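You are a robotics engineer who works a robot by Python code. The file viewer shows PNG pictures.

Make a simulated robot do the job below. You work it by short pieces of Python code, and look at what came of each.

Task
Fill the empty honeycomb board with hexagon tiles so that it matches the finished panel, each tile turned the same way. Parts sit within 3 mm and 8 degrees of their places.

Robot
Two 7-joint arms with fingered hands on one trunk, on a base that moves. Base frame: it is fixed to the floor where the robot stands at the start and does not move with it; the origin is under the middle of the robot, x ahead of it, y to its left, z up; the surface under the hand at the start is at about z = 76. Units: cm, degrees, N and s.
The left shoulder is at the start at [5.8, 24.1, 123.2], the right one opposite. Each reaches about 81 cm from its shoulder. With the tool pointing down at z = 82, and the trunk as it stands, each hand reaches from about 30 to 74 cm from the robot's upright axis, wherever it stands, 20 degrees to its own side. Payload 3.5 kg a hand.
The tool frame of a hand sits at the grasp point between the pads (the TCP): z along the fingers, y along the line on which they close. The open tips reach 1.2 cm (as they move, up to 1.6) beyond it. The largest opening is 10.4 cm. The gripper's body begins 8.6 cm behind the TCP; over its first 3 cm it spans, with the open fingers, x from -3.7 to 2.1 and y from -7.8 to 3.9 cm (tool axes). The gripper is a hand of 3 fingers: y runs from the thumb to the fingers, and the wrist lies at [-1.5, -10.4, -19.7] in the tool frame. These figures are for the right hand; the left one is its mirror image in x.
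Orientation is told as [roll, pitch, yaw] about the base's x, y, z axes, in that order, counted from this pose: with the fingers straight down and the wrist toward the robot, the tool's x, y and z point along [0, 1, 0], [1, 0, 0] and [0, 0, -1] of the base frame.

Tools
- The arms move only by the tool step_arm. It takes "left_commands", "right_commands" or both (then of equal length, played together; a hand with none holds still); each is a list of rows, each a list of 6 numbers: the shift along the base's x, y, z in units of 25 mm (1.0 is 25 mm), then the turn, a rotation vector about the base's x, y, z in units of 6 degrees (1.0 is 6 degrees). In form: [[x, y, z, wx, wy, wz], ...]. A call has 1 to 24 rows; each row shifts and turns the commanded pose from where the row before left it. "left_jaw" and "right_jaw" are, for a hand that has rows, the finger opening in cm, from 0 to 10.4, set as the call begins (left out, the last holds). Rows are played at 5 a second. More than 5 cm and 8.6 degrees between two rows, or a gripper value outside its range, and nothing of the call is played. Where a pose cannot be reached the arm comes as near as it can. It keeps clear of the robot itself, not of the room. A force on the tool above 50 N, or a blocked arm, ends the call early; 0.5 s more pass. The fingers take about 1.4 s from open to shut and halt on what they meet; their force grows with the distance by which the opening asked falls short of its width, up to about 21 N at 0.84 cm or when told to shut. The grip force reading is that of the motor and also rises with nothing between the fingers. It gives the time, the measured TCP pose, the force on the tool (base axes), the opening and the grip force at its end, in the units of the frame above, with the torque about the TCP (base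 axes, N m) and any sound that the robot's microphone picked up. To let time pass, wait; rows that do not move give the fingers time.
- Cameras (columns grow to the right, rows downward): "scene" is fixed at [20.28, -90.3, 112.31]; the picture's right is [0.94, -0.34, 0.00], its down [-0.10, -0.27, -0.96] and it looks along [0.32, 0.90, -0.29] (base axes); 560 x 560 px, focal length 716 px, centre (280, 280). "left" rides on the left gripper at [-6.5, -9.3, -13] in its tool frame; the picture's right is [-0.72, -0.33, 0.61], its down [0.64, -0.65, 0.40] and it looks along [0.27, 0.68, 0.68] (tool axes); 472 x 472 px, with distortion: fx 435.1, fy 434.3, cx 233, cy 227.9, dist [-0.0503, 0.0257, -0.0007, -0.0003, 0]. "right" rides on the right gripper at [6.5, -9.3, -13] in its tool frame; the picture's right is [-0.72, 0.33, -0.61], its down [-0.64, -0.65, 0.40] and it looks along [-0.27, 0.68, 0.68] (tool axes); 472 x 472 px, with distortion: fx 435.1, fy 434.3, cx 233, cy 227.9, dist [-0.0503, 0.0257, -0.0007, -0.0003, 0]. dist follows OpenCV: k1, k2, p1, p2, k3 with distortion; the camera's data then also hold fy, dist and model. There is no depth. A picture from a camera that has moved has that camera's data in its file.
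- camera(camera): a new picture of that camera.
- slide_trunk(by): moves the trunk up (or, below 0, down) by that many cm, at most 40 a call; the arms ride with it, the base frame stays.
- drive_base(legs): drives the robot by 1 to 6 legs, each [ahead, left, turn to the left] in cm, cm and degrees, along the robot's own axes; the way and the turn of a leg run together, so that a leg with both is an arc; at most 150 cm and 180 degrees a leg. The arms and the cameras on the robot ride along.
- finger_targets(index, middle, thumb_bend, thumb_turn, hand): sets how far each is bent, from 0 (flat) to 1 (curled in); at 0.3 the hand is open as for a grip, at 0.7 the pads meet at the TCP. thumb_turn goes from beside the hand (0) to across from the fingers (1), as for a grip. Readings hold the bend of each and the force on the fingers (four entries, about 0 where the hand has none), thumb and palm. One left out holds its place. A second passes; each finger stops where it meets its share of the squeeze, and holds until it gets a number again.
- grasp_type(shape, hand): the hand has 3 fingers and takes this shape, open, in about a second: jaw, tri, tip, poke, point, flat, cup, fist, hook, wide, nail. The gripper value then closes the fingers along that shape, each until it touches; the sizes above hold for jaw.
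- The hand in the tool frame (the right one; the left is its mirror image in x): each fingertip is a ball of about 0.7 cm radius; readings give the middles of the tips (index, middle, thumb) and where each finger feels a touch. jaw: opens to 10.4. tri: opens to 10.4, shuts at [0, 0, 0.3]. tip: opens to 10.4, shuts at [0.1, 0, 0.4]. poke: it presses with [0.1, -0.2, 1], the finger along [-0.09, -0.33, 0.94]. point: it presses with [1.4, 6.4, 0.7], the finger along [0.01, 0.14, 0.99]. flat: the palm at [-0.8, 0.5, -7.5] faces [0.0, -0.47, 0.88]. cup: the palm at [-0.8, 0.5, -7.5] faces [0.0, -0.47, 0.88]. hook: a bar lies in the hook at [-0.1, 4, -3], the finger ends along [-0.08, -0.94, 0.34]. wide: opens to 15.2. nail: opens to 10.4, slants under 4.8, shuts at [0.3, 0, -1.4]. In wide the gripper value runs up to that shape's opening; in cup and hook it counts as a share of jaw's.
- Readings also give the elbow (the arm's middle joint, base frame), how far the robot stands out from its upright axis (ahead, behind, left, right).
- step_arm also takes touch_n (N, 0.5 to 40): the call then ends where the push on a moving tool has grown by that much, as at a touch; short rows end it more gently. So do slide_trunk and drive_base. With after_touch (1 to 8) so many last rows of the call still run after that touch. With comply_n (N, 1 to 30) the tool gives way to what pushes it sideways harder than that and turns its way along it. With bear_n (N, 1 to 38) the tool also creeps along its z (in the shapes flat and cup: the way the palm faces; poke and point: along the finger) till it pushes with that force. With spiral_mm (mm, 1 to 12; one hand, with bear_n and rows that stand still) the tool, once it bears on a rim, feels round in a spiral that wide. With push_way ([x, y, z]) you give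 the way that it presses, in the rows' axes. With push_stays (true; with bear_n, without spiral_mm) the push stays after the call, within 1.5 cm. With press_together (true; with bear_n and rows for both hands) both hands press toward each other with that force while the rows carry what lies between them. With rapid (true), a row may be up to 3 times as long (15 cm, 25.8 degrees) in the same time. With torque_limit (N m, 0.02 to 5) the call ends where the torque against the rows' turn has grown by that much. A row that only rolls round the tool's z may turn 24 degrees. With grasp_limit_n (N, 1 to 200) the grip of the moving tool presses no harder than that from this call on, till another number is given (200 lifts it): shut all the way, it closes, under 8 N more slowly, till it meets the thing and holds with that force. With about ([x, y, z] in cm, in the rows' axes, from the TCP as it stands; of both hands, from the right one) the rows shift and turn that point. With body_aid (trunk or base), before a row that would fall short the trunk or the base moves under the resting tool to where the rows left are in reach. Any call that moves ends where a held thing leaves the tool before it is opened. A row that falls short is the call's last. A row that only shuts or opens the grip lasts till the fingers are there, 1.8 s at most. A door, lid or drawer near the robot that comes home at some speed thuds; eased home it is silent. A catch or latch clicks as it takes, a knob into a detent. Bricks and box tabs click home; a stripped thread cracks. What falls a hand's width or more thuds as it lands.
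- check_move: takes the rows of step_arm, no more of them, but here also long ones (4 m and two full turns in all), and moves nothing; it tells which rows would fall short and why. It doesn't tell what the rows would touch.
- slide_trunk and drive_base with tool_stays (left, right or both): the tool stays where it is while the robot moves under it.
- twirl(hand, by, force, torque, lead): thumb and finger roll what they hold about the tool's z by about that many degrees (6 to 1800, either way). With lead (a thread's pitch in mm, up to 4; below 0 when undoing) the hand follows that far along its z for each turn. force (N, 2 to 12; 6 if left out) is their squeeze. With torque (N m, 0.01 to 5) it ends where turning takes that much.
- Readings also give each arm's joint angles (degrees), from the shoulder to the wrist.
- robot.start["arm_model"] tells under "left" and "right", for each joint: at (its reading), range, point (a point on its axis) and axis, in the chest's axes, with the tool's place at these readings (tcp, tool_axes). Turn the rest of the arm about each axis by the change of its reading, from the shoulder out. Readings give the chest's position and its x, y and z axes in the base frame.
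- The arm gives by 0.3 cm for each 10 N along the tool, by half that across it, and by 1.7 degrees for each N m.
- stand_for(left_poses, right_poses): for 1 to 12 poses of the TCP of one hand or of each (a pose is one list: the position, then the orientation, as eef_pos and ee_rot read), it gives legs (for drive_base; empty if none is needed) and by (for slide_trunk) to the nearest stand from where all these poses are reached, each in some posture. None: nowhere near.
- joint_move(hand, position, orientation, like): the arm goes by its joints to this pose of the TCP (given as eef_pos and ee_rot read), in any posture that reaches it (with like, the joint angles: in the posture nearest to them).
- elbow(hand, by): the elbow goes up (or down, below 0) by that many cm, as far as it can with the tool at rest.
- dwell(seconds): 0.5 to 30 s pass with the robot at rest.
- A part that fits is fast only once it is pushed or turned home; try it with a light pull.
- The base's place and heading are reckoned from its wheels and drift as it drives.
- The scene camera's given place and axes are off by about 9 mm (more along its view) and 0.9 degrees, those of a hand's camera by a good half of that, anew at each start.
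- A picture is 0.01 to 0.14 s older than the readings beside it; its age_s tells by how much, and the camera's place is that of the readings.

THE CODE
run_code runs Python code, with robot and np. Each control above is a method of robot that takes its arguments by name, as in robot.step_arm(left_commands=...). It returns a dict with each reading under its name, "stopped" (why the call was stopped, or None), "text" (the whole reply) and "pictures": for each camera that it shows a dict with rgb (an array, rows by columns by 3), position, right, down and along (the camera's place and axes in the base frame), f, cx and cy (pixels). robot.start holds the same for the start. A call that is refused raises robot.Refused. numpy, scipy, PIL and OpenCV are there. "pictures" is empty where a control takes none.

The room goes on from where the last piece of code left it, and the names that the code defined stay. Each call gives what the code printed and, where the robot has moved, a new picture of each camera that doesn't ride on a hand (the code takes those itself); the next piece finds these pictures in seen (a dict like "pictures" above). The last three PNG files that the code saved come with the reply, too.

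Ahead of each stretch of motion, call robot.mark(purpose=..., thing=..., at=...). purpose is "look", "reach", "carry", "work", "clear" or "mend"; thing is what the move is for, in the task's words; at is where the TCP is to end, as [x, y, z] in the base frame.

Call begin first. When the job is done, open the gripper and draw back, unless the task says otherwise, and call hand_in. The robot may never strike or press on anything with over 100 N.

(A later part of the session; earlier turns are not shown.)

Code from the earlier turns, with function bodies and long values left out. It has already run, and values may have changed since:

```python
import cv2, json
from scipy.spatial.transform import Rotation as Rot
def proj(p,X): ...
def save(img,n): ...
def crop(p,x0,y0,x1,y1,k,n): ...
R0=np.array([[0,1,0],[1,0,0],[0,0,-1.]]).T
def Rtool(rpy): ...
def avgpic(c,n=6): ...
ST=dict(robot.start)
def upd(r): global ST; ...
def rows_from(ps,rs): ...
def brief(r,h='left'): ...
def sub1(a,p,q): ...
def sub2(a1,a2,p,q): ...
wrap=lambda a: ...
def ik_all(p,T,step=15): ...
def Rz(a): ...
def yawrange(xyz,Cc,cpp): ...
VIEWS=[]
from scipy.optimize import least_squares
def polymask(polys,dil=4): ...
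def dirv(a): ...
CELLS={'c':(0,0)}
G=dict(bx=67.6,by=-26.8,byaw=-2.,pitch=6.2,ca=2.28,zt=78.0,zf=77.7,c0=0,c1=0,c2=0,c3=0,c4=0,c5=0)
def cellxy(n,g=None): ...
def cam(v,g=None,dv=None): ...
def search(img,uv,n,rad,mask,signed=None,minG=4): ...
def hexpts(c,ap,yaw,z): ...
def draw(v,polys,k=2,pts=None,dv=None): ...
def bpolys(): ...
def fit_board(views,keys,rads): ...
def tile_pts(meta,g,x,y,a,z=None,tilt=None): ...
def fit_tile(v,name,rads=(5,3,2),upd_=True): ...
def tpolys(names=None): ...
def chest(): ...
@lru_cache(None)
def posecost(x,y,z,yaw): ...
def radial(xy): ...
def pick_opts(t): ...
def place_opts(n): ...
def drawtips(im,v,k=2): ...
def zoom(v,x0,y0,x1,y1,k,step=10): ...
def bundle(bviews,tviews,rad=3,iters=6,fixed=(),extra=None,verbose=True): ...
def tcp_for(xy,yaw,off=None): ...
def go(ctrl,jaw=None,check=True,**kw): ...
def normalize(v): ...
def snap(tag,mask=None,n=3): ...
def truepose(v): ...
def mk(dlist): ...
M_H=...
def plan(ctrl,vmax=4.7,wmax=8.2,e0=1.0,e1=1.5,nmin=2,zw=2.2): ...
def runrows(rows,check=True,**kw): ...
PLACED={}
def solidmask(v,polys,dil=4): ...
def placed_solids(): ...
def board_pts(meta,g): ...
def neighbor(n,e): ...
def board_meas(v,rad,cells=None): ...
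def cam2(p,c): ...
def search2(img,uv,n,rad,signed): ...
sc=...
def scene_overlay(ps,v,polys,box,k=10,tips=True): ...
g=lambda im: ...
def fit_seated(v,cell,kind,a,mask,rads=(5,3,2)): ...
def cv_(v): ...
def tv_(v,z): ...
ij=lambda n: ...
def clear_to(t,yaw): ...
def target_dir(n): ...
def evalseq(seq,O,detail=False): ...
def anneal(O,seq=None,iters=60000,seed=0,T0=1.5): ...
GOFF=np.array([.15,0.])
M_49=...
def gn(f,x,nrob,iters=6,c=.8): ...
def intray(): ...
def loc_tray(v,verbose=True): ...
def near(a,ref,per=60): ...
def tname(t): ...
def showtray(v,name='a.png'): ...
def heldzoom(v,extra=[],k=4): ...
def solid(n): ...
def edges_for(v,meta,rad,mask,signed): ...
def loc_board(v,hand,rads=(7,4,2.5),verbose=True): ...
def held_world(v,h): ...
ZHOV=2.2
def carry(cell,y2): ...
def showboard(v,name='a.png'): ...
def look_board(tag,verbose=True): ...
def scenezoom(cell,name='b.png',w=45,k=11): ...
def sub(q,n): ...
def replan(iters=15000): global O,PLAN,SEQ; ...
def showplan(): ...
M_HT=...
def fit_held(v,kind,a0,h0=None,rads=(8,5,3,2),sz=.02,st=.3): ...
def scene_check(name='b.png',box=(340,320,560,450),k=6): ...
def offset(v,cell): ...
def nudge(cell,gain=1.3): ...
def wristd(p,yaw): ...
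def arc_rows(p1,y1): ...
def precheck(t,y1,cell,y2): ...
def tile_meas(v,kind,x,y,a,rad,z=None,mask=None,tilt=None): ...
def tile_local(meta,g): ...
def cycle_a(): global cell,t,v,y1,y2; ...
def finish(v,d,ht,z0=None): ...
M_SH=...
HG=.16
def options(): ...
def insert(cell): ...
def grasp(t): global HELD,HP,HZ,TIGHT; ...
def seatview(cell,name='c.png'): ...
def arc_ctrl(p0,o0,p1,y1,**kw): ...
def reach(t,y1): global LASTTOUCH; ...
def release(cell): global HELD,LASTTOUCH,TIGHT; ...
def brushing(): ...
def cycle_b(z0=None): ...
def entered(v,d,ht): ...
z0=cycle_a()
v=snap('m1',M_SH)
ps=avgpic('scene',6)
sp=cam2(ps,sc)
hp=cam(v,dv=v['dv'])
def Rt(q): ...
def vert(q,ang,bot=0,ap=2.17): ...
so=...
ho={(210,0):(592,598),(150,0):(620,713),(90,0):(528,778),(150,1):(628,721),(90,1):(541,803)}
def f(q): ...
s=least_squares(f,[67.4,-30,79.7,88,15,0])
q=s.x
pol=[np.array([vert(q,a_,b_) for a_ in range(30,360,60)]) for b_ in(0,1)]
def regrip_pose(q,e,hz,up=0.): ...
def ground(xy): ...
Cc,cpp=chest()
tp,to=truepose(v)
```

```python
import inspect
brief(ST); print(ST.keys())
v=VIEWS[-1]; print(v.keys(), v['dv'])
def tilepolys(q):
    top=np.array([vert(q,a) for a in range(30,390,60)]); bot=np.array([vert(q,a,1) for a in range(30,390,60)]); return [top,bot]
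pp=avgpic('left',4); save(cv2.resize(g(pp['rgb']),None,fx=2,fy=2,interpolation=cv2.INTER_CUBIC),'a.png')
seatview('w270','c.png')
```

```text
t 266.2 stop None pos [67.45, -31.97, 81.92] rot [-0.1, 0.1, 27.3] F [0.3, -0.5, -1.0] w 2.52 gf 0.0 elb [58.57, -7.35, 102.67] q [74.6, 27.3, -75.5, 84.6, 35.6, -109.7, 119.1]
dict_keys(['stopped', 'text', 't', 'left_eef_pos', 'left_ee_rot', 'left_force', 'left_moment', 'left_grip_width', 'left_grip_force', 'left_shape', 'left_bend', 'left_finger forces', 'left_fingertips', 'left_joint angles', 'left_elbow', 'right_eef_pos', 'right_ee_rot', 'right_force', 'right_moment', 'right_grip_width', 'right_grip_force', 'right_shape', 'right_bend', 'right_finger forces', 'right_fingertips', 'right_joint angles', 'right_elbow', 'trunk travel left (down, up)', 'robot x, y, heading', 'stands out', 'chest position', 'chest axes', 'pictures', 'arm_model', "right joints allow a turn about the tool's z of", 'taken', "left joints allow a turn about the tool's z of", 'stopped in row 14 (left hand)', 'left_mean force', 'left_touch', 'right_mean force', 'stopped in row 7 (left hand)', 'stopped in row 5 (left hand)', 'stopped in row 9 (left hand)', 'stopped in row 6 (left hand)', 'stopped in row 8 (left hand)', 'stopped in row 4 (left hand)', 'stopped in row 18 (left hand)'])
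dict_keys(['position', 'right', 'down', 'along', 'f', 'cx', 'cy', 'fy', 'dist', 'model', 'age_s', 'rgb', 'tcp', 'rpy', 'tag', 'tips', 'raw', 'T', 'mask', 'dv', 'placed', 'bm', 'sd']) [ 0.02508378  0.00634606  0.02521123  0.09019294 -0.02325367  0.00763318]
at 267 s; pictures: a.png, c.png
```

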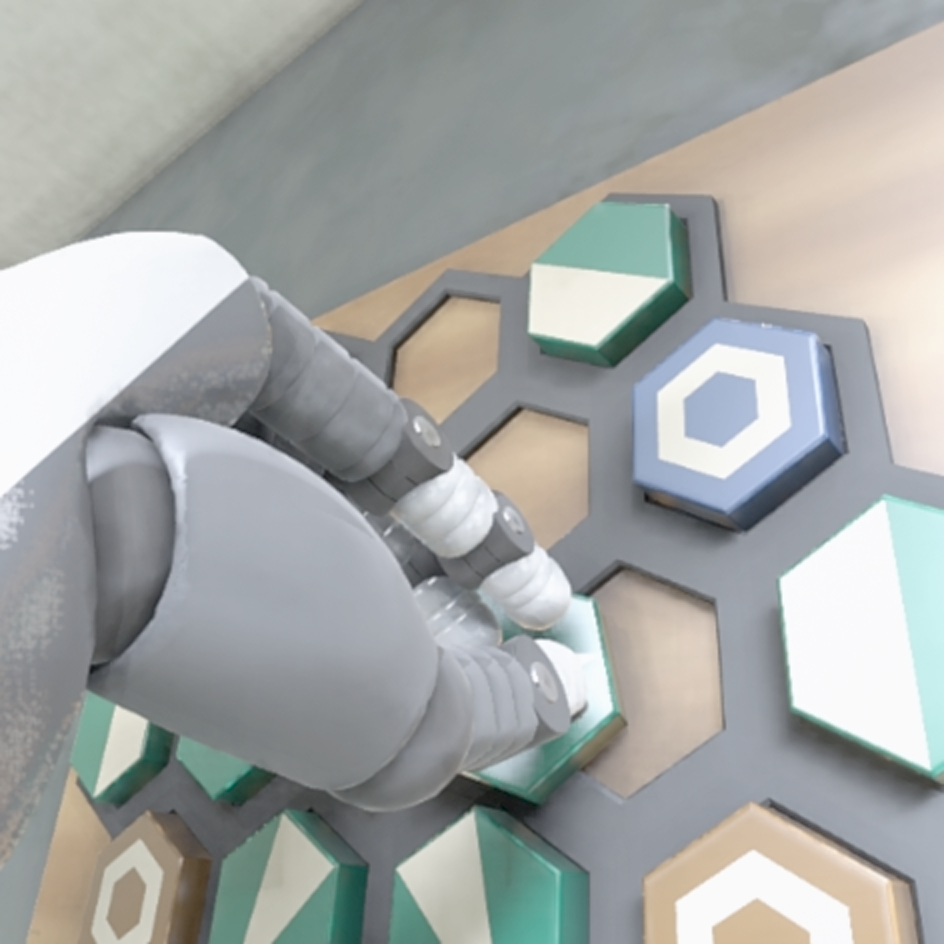

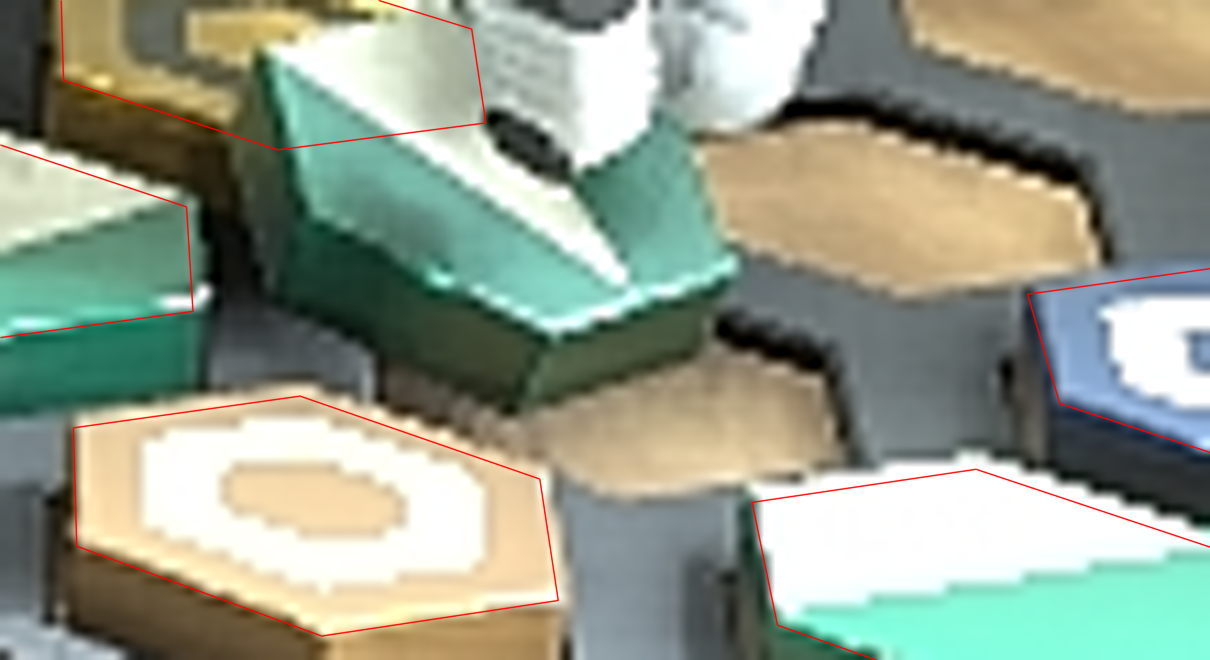

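```python
QT=np.array(q).copy()
v=snap('m2',M_SH); loc_board(v,M_SH|solidmask(v,[np.concatenate(tilepolys(QT))]))
print(truepose(v), v['tips'])
for w in VIEWS[-12:]: print(w['tag'], np.round(w['tips'],2).tolist())
ps=avgpic('scene',5); u=proj(cam2(ps,sc),QT[:3]).round().astype(int)
save(scene_overlay(ps,None,tilepolys(QT),(u[0]-45,u[1]-25,u[0]+45,u[1]+30),12,False),'c.png')
save(g(draw(v,tilepolys(QT),k=4,dv=v['dv'])[260*4:430*4,200*4:380*4]),'a.png')
for a in range(30,390,60): print(a, vert(QT,a,1).round(2), ground(vert(QT,a,1)[:2]))
print(GOFF, HG)
```

```text
dv [ 0.02  0.01  0.02  0.09 -0.02  0.01] sd [0.02  0.016 0.032] n 115 38 res 0.20
(array([ 67.47939204, -31.94411185,  81.84692052]), array([-0.03510426,  0.09026745, 27.31776753])) [[-0.61  1.88  0.35]
 [ 1.15  1.91  0.39]
 [ 0.01 -1.97  0.28]]
ow90 [[-0.65, 2.94, 0.46], [1.12, 3.04, 0.41], [0.04, -3.1, 0.3]]
rA2 [[-0.63, 3.01, 0.42], [1.12, 3.04, 0.41], [-0.07, -3.18, 0.33]]
dA2 [[-0.62, 3.27, 0.5], [1.1, 3.19, 0.38], [0.05, -3.27, 0.28]]
gA2 [[-0.58, 2.68, 0.36], [1.13, 2.67, 0.44], [0.04, -2.71, 0.27]]
hw30 [[-0.57, 2.56, 0.41], [1.13, 2.67, 0.44], [0.06, -2.91, 0.33]]
iw30 [[-0.57, 2.56, 0.41], [1.13, 2.67, 0.44], [0.06, -2.91, 0.33]]
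ow30 [[-0.63, 3.03, 0.41], [1.11, 2.95, 0.45], [-0.02, -3.16, 0.33]]
rD2 [[-0.52, 3.1, 0.4], [1.11, 2.95, 0.45], [-0.04, -3.13, 0.26]]
dD2 [[-0.59, 3.24, 0.4], [1.07, 3.23, 0.4], [-0.12, -3.38, 0.3]]
gD2 [[-0.63, 2.73, 0.41], [1.12, 2.67, 0.42], [0.11, -2.81, 0.41]]
m1 [[-0.61, 1.88, 0.35], [1.15, 1.91, 0.39], [0.01, -1.97, 0.28]]
m2 [[-0.61, 1.88, 0.35], [1.15, 1.91, 0.39], [0.01, -1.97, 0.28]]
30 [ 65.69 -28.27  79.15] (np.float64(78.10253680629614), 'grid')
90 [ 64.82 -30.53  78.5 ] (np.float64(78.10253680629614), 'grid')
150 [ 66.41 -32.35  77.87] (np.float64(77.80253680629615), 'w270')
210 [ 68.88 -31.92  77.89] (np.float64(77.80253680629615), 'w270')
270 [ 69.75 -29.66  78.54] (np.float64(78.10253680629614), 'grid')
330 [ 68.16 -27.84  79.17] (np.float64(79.05253680629615), 'c')
[0.15 0.  ] 0.16
at 267 s; pictures: c.png, a.png
```

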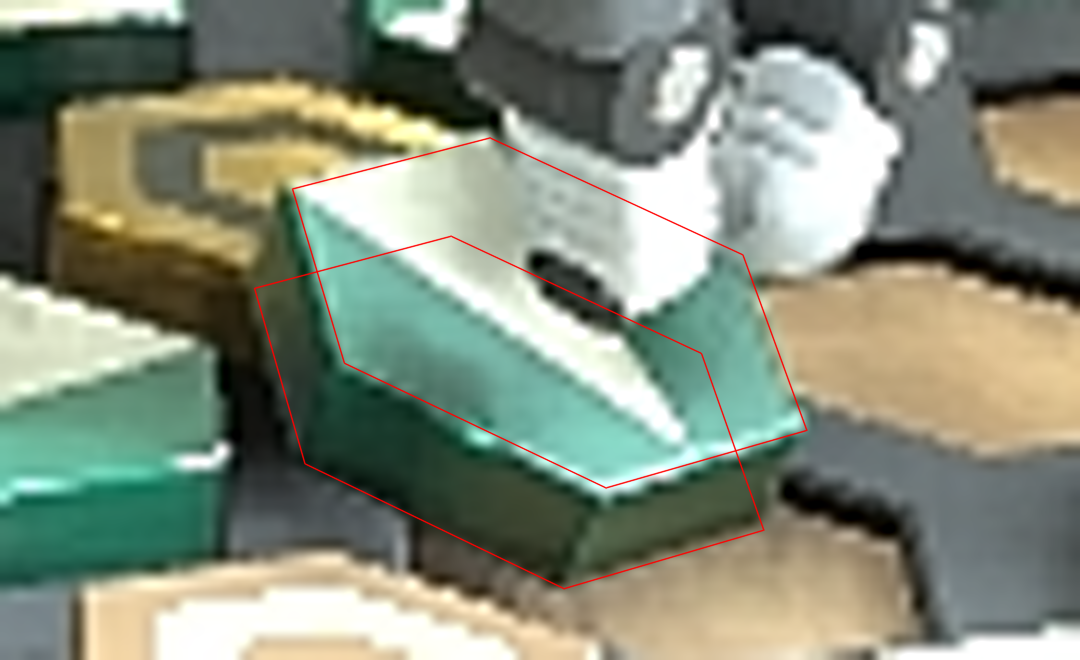

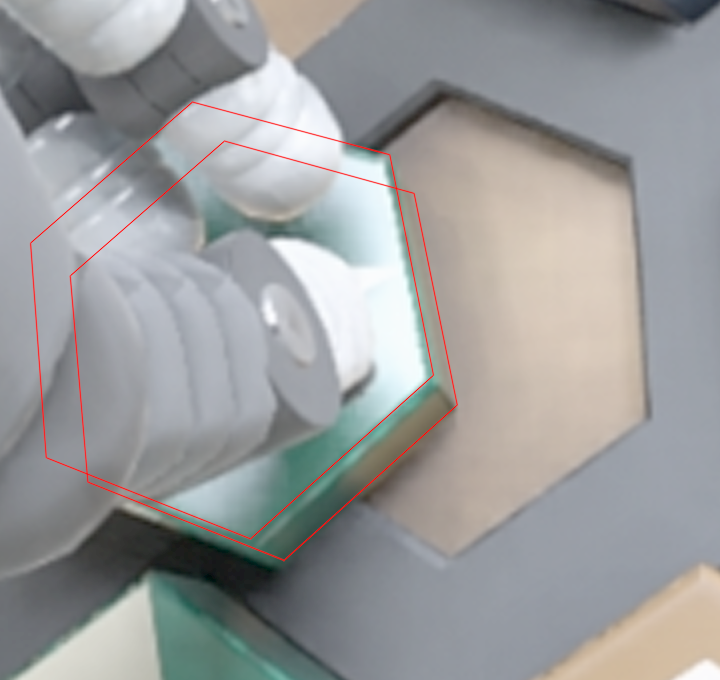

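```python
tp,to=truepose(VIEWS[-1])
pg,og,Tg=regrip_pose(QT,-60,.10); ph,oh,_=regrip_pose(QT,-60,.10,1.8)
print(pg.round(2),og.round(1),ph.round(2))
s=np.array([0,.12,.38,.68,.9,1.])
P=tp+(ph-tp)*s[:,None]; O=to+(oh-to)*s[:,None]
rows=rows_from(P,O); print(np.round(rows,2))
Tc=Rtool(to)
for r_ in rows: Tc=Rot.from_rotvec(np.array(r_[3:])*6,degrees=True).as_matrix()@Tc
print('rot err',np.degrees(Rot.from_matrix(Tc@Tg.T).magnitude()))
assert np.degrees(Rot.from_matrix(Tc@Tg.T).magnitude())<.5
robot.mark(purpose='mend',thing=tname('D2'),at=[float(x) for x in pg])
r=runrows(rows,True,left_jaw=4.9); brief(r); print(r['left_fingertips'],r.get('left_touch'))
v=snap('m3',M_49); loc_board(v,M_49|solidmask(v,[np.concatenate(tilepolys(QT))])); print(truepose(v))
save(g(draw(v,tilepolys(QT)+bpolys(),k=4,dv=v['dv'])[200*4:440*4,160*4:400*4]),'a.png')
ps=avgpic('scene',5); u=proj(cam2(ps,sc),QT[:3]).round().astype(int)
save(scene_overlay(ps,v,tilepolys(QT),(u[0]-55,u[1]-45,u[0]+55,u[1]+30),10,True),'c.png')
```

```text
[ 67.44 -30.59  79.75] [14.7 -8.9 38.8] [ 67.51 -31.12  81.46]
[[ 0.    0.04 -0.02  0.35 -0.02  0.23]
 [ 0.    0.09 -0.04  0.75 -0.02  0.52]
 [ 0.    0.1  -0.05  0.86  0.03  0.64]
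 [ 0.    0.07 -0.03  0.63  0.05  0.49]
 [ 0.    0.03 -0.02  0.28  0.03  0.23]]
rot err 8.753925412319889e-15
t 268.6 stop None pos [67.54, -31.18, 81.55] rot [14.5, -8.8, 38.8] F [0.4, -0.3, 0.3] w 4.73 gf 0.0 elb [55.7, -15.19, 105.72] q [83.4, 12.2, -90.5, 55.7, 48.3, -115.2, 119.0]
[[-0.65, 3.12, 0.37], [1.12, 3.26, 0.35], [0.02, -3.36, 0.28]] None
 dv [ 0.01  0.03  0.01  0.04 -0.06  0.  ] sd [0.015 0.023 0.027] n 148 35 res 0.20
(array([ 67.54964667, -31.14731162,  81.45242137]), array([14.50088019, -8.92895261, 38.75419757]))
at 269 s; pictures: scene, a.png, c.png
```

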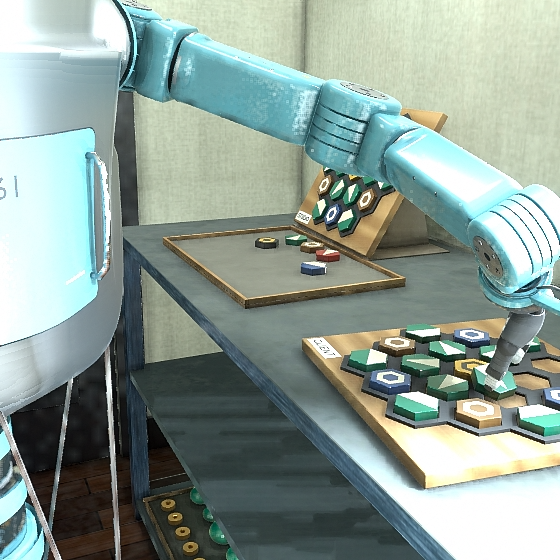

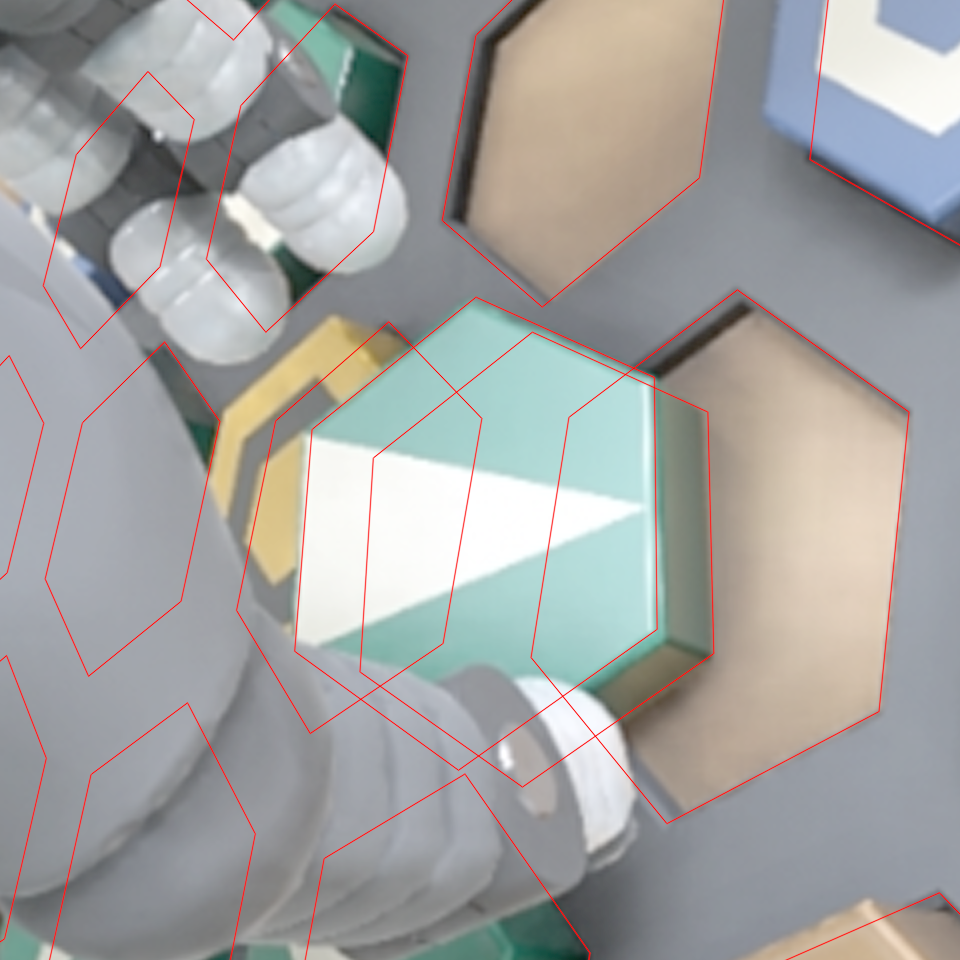

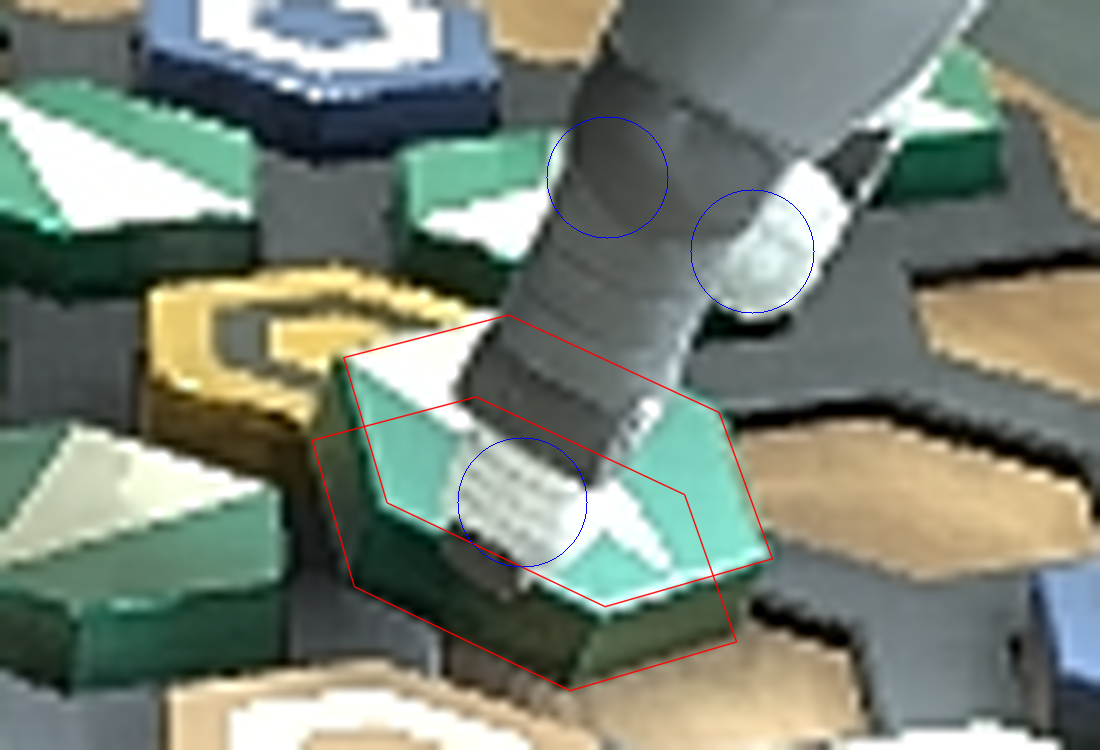

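```python
v3=VIEWS[-1]; v2=[w for w in VIEWS if w['tag']=='m2'][-1]
qq=QT.copy()
for rad in (4,2.5,2):
    M=[]
    for w,mk_ in ((v3,M_49),(v2,M_SH)):
        m=tile_meas(w,'w',qq[0],qq[1],qq[3],rad,qq[2],mask=mk_,tilt=qq[4:]); M.append((w,m))
    def f(x):
        out=[((proj(cam(w,dv=w['dv']),tile_pts(m[0],G,x[0],x[1],x[3],x[2],x[4:]))-m[1])*m[2]).sum(1) for w,m in M]
        return np.r_[np.concatenate(out),(x-QT)/[.15,.15,.08,2,1.5,1.5]]
    n_=sum(len(m[0]) for w,m in M)
    qq,r_,sd=gn(f,qq,n_,c=max(.8,rad/3))
print(qq.round(2),sd.round(2),[len(m[0]) for w,m in M],np.median(np.abs(r_[:n_])))
save(g(draw(v3,tilepolys(qq),k=4,dv=v3['dv'],pts=M[0][1][1])[240*4:420*4,200*4:380*4]),'a.png')
save(scene_overlay(ps,v3,tilepolys(qq),(u[0]-55,u[1]-45,u[0]+55,u[1]+30),10,False),'c.png')
for a in range(30,390,60): print(a, vert(qq,a,1).round(2))
tp,to=truepose(v3); T=Rtool(to); print('tile top centre in tool',(T.T@(qq[:3]-tp)).round(2))
pg,og,Tg=regrip_pose(qq,-60,.10); print(pg.round(2),og.round(1))
for X in v3['tips']: print((pg+Tg@X).round(2))
print('thumb nail',(pg+Tg@[0,-3.4,1.25]).round(2))
```

```text
[ 67.28 -30.35  79.67 100.08  17.97   1.93] [0.02 0.04 0.04 0.7  0.72 0.93] [32, 9] 0.3279187001940406
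30 [ 65.64 -28.15  79.15]
90 [ 64.77 -30.4   78.45]
150 [ 66.38 -32.21  77.81]
210 [ 68.84 -31.78  77.86]
270 [ 69.71 -29.54  78.56]
330 [ 68.11 -27.72  79.2 ]
tile top centre in tool [0.31 0.01 1.95]
[ 67.38 -30.49  79.72] [ 15.1 -10.   38.7]
[ 70.18 -28.92  79.74]
[ 69.16 -27.56  80.24]
[ 64.78 -32.46  78.88]
thumb nail [ 64.73 -32.2   77.94]
at 269 s; pictures: a.png, c.png
```

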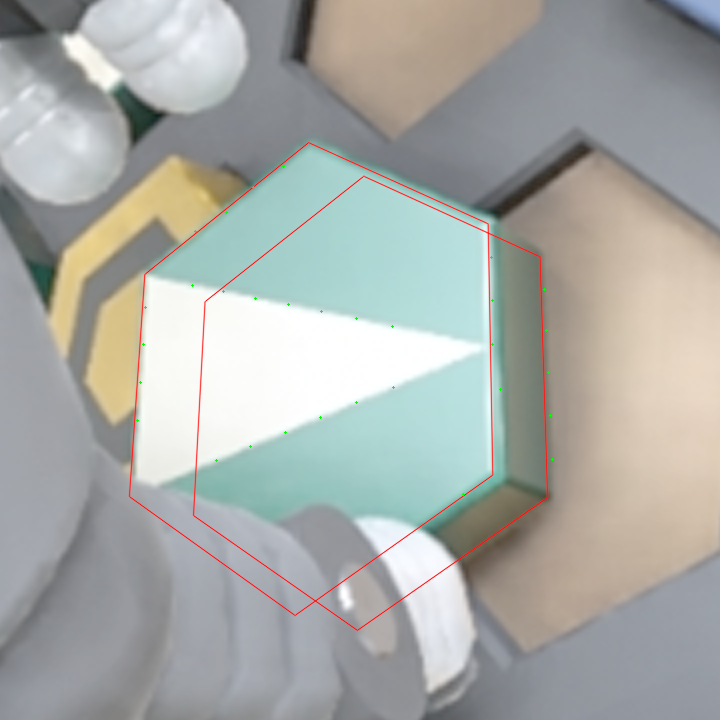

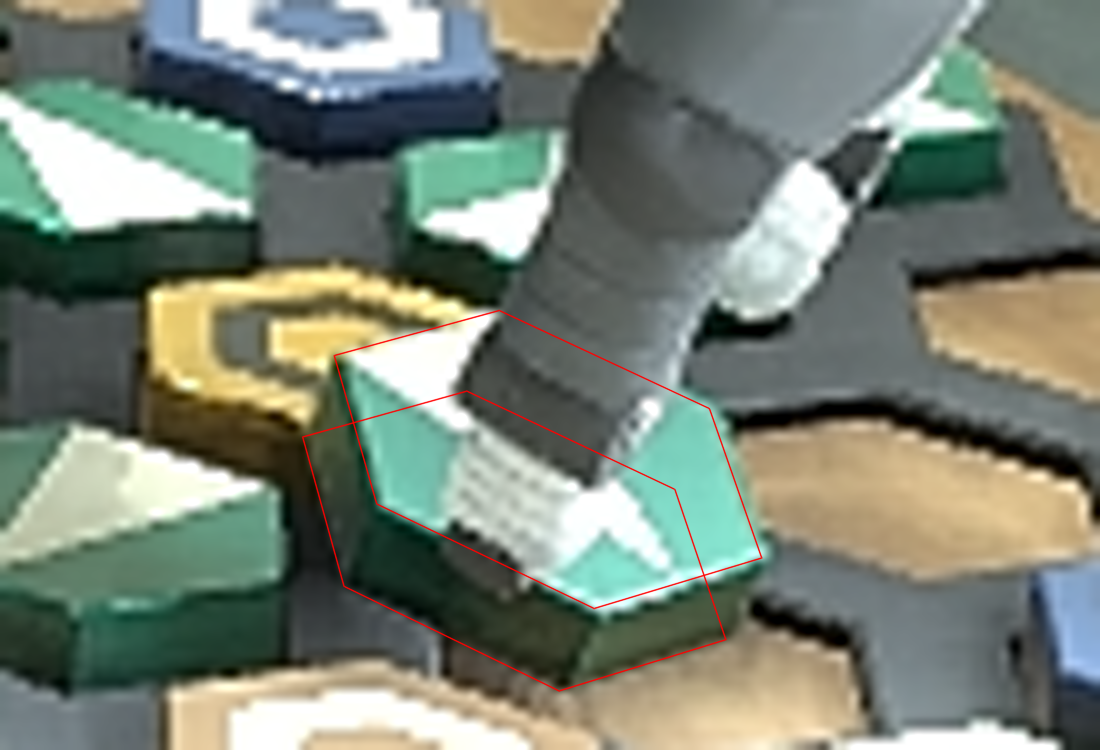

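```python
QT=(QT+qq)/2
pg,og,Tg=regrip_pose(QT,-60,.08); tp,to=truepose(v3); T=Rtool(to)
dl_=T.T@(pg-tp)+[0,.05,0]; print(dl_.round(2))
steps=[[dl_[0]*.85,dl_[1]*.85,.35],[0,0,.5],[0,0,dl_[2]-1.25],[0,0,.2],[0,0,.1],[0,0,.1]]
rows=mk([T@np.array(s_) for s_ in steps])
r=upd(robot.step_arm(left_commands=rows,left_jaw=4.6,touch_n=2.5)); brief(r); print(r['left_fingertips'],r['left_finger forces'],r.get('left_touch'))
v=snap('m4',M_49); loc_board(v,M_49|M_H|solidmask(v,[np.concatenate(tilepolys(QT))])); tp,to=truepose(v); T=Rtool(to); print(tp.round(2),to.round(1))
print('tile top centre in tool',(T.T@(QT[:3]-tp)).round(2))
save(g(draw(v,tilepolys(QT),k=4,dv=v['dv'])[200*4:440*4,160*4:400*4]),'a.png')
ps=avgpic('scene',5)
save(scene_overlay(ps,v,tilepolys(QT),(u[0]-55,u[1]-45,u[0]+55,u[1]+30),10,True),'c.png')
```

```text
[0.11 0.05 1.85]
t 270.6 stop stopped in row 6 (left hand): the force on the tool changed by as much as was asked; the commanded pose now lies on the row's line, as far along as the tool got pos [67.4, -30.35, 79.8] rot [14.4, -8.8, 38.8] F [1.6, 0.4, 1.1] w 4.57 gf 0.1 elb [55.91, -15.14, 105.88] q [83.7, 12.8, -95.3, 56.3, 52.2, -112.2, 121.6]
[[-0.6, 3.01, 0.36], [1.13, 3.05, 0.37], [-0.03, -2.95, 0.3]] [0.0, 0.0, 0.1, 0.1, 0.9, 0.0] [None, None, [-0.18, -3.45, 1.0]]
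 dv [ 0.06 -0.03  0.03  0.04 -0.03 -0.03] sd [0.014 0.02  0.023] n 152 34 res 0.21
[ 67.46 -30.46  79.78] [14.4 -8.9 38.7]
tile top centre in tool [ 0.11 -0.1   0.12]
at 271 s; pictures: scene, a.png, c.png
```

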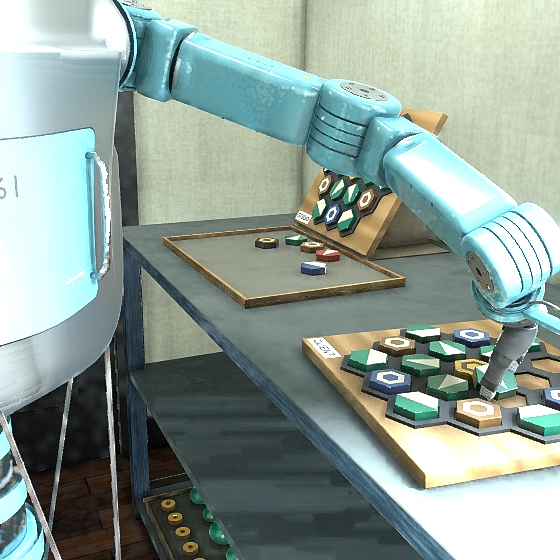

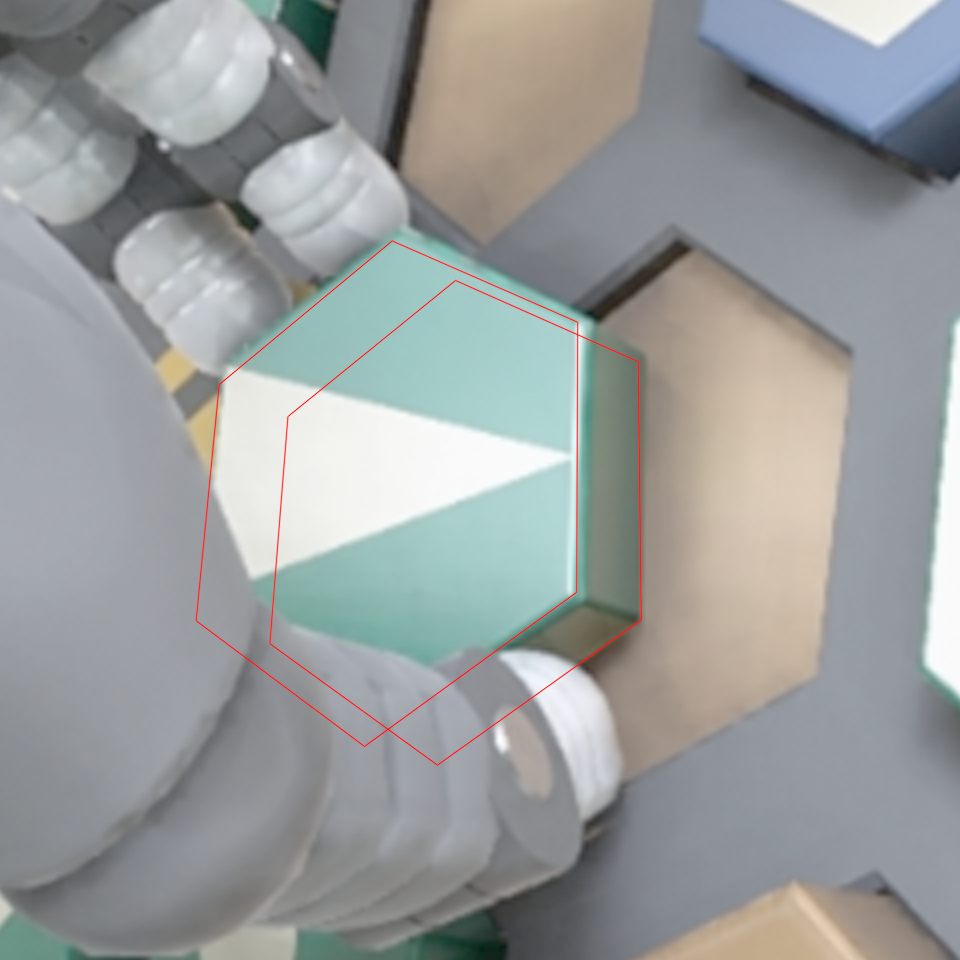

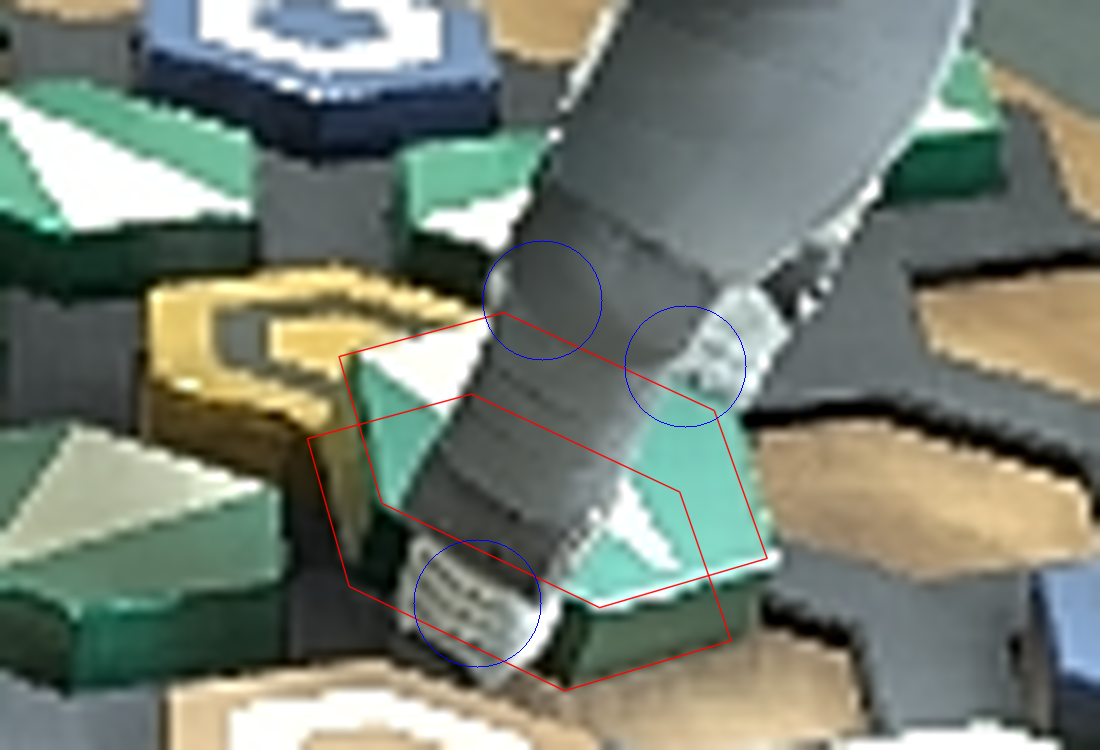

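```python
r=upd(robot.step_arm(left_commands=mk([[0,0,0]]),left_jaw=0,grasp_limit_n=6)); brief(r); print(r['left_fingertips'],r['left_finger forces'],r.get('left_touch'))
v=snap('m5',M_H); loc_board(v,M_H|solidmask(v,[np.concatenate(tilepolys(QT))],8)); tp,to=truepose(v); T=Rtool(to); print(tp.round(2),to.round(1))
def fit_tilted(v,q0,mask,rads=(6,4,2.5,2),pri=(.3,.3,.05,3,2,2)):
    qq=np.array(q0,float)
    for rad in rads:
        m=tile_meas(v,'w',qq[0],qq[1],qq[3],rad,qq[2],mask=mask,tilt=qq[4:])
        f=lambda x:np.r_[((proj(cam(v,dv=v['dv']),tile_pts(m[0],G,x[0],x[1],x[3],x[2],x[4:]))-m[1])*m[2]).sum(1),(x-q0)/pri]
        qq,r_,sd=gn(f,qq,len(m[0]),c=max(.8,rad/3))
    print(qq.round(2),sd.round(2),len(m[0]),np.median(np.abs(r_[:len(m[0])]))); return qq,m
q5,m=fit_tilted(v,QT,M_HT)
print('tile top centre in tool',(T.T@(q5[:3]-tp)).round(2),'rel rot',Rot.from_matrix(T.T@Rt(q5)@Rz(-60)@R0).as_rotvec(degrees=True).round(1))
save(g(draw(v,tilepolys(q5),k=4,dv=v['dv'],pts=m[1])[200*4:440*4,160*4:400*4]),'a.png')
ps=avgpic('scene',5)
save(scene_overlay(ps,v,tilepolys(q5),(u[0]-55,u[1]-45,u[0]+55,u[1]+30),10,True),'c.png')
```

```text
t 271.6 stop None pos [67.38, -30.38, 79.79] rot [14.5, -8.9, 38.6] F [0.3, -0.4, -0.2] w 3.93 gf 6.0 elb [55.91, -15.14, 105.88] q [83.7, 12.8, -95.3, 56.3, 52.1, -112.2, 121.6]
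[[-0.57, 2.71, 0.43], [1.11, 2.81, 0.45], [-0.02, -2.83, 0.35]] [3.5, 2.1, 0.1, 0.0, 5.4, 0.0] [[-0.58, 2.11, 0.49], [1.19, 2.23, 0.38], [-0.06, -2.2, 0.38]]
 dv [ 0.06 -0.03  0.02 -0.01 -0.05  0.  ] sd [0.015 0.02  0.023] n 153 37 res 0.21
[ 67.44 -30.48  79.76] [14.4 -8.9 38.6]
[ 67.37 -30.48  79.69  96.86  16.75  -0.81] [0.02 0.05 0.05 0.67 0.68 0.84] 34 0.1912871716836657
tile top centre in tool [ 0.03 -0.06  0.07] rel rot [-2.3 -1.9  2.5]
at 272 s; pictures: scene, a.png, c.png
```

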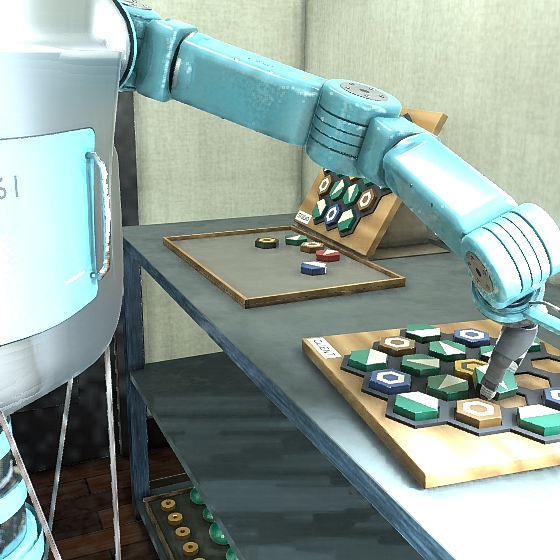

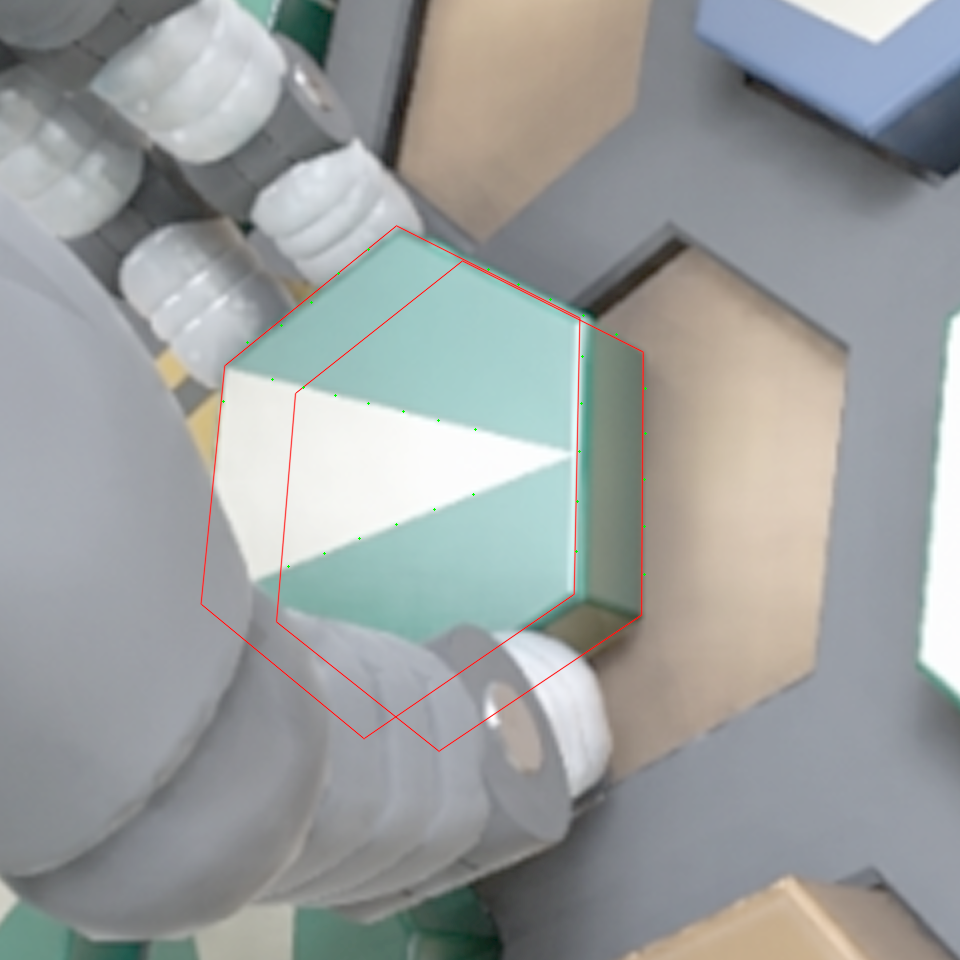

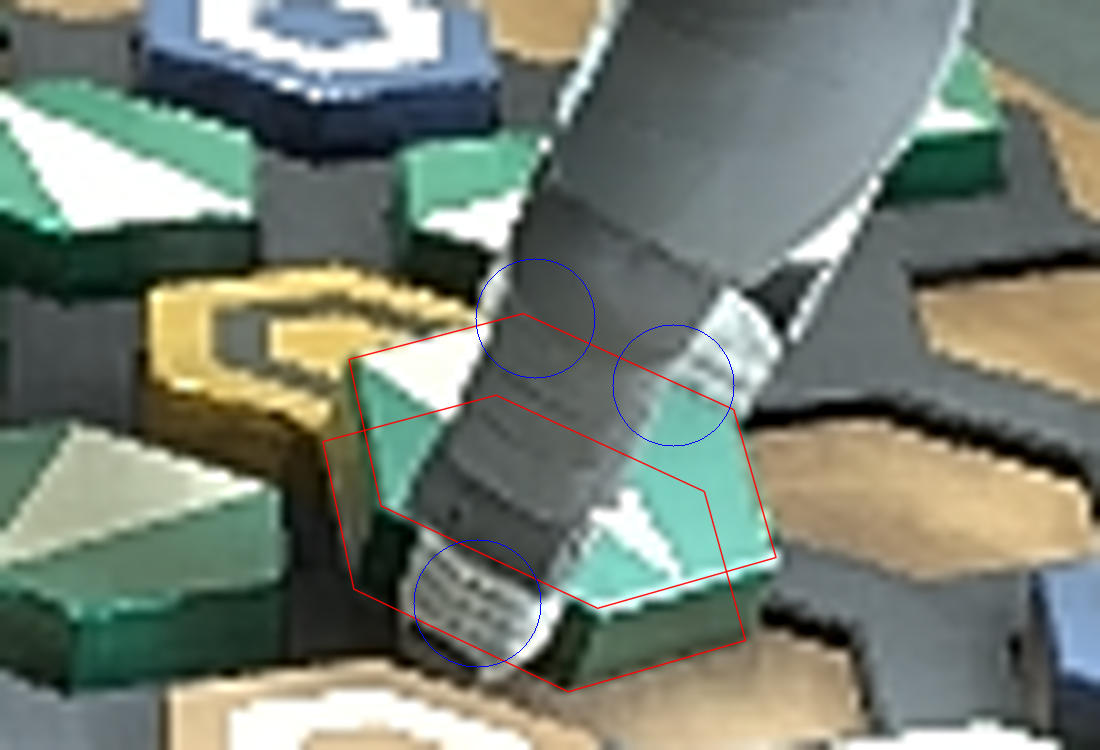

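```python
HELD='D2'; cell='w270'; HZ=.10; HP=dict(h=np.array([.03,-.06,.10,-2.3,0,0]),a0=60,n=34)
print(ZHOV,target_dir(cell))
h=HP['h']; y2=30+G['byaw']-h[3]; c=tcp_for(cellxy(cell),y2,h)
s=np.array([0,0,.12,.4,.7,.92,1.]); zz=np.array([tp[2],tp[2]+.35,tp[2]+.7,tp[2]+.8,tp[2]+.75,tp[2]+.6,G['zt']+ZHOV])
P=np.c_[tp[:2]+(c-tp[:2])*s[:,None],zz]; O=to+(np.array([0,0,y2])-to)*s[:,None]
loc=[T.T@(vert(q5,a,1)-tp) for a in range(30,390,60)]; loc+= [(loc[i]+loc[(i+1)%6])/2 for i in range(6)]
loc+=[np.array(x) for x in([0,-3.3,1.25],[-.6,2.9,1.25],[1.1,2.9,1.25])]
for p_,o_ in zip(P,O):
    W=[p_+Rtool(o_)@l for l in loc]; cl=[w[2]-ground(w[:2])[0] for w in W]; print(p_.round(2),o_.round(1),round(min(cl),2),int(np.argmin(cl)))
robot.mark(purpose='mend',thing=tname('D2'),at=[float(c[0]),float(c[1]),float(G['zt']+1.25)])
r=runrows(rows_from(P,O),True); brief(r); print(r['left_fingertips'],r['left_finger forces'],r.get('left_touch'))
v=look_board('hw270'); print(truepose(v)); print(offset(v,cell))
save(g(heldzoom(v,bpolys(),4)),'a.png')
ps=avgpic('scene',5); X,a=held_world(v,v['h'])
save(scene_overlay(ps,v,[hexpts(X[:2],2.17,a+30,X[2]),hexpts(X[:2],2.17,a+30,X[2]-1.22)],(u[0]-45,u[1]-45,u[0]+65,u[1]+35),10,True),'c.png')
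```

```text
2.2 448.4648755670349
[ 67.44 -30.48  79.76] [14.4 -8.9 38.6] -0.05 12
[ 67.44 -30.48  80.11] [14.4 -8.9 38.6] 0.3 12
[ 67.44 -30.7   80.46] [12.7 -7.9 37.7] 0.7 12
[ 67.46 -31.2   80.56] [ 8.7 -5.4 35.5] 0.92 12
[ 67.48 -31.74  80.51] [ 4.3 -2.7 33.1] 1.0 1
[ 67.5  -32.13  80.36] [ 1.2 -0.7 31.4] 0.94 0
[ 67.5  -32.28  80.3 ] [ 0.   0.  30.8] 0.95 12
t 273.2 stop None pos [67.63, -32.23, 80.36] rot [0.6, 0.3, 31.1] F [0.3, 0.3, 0.4] w 3.88 gf 6.4 elb [59.28, -9.38, 107.12] q [85.5, 25.5, -94.9, 79.1, 51.2, -101.0, 130.0]
[[-0.62, 2.57, 0.42], [1.07, 2.69, 0.4], [-0.02, -2.83, 0.35]] [3.6, 2.2, 0.0, 0.1, 6.0, 0.0] [[-0.57, 2.14, 0.43], [1.15, 2.17, 0.45], [0.01, -2.25, 0.32]]
 dv [-0.04 -0.07 -0.07  0.02 -0.1   0.03] sd [0.026 0.019 0.033] n 106 30 res 0.16
 in hand [ 0.01 -0.1   0.1  -1.91  0.03 -0.08] 31 0.44 False
(array([ 67.51506024, -32.24512353,  80.29959219]), array([ 0.62534497,  0.22404026, 31.17043159]))
(array([-0.01259526, -0.10504135]), np.float64(-0.4055560191754637), np.float64(0.8791673029740252))
at 273 s; pictures: scene, a.png, c.png
```

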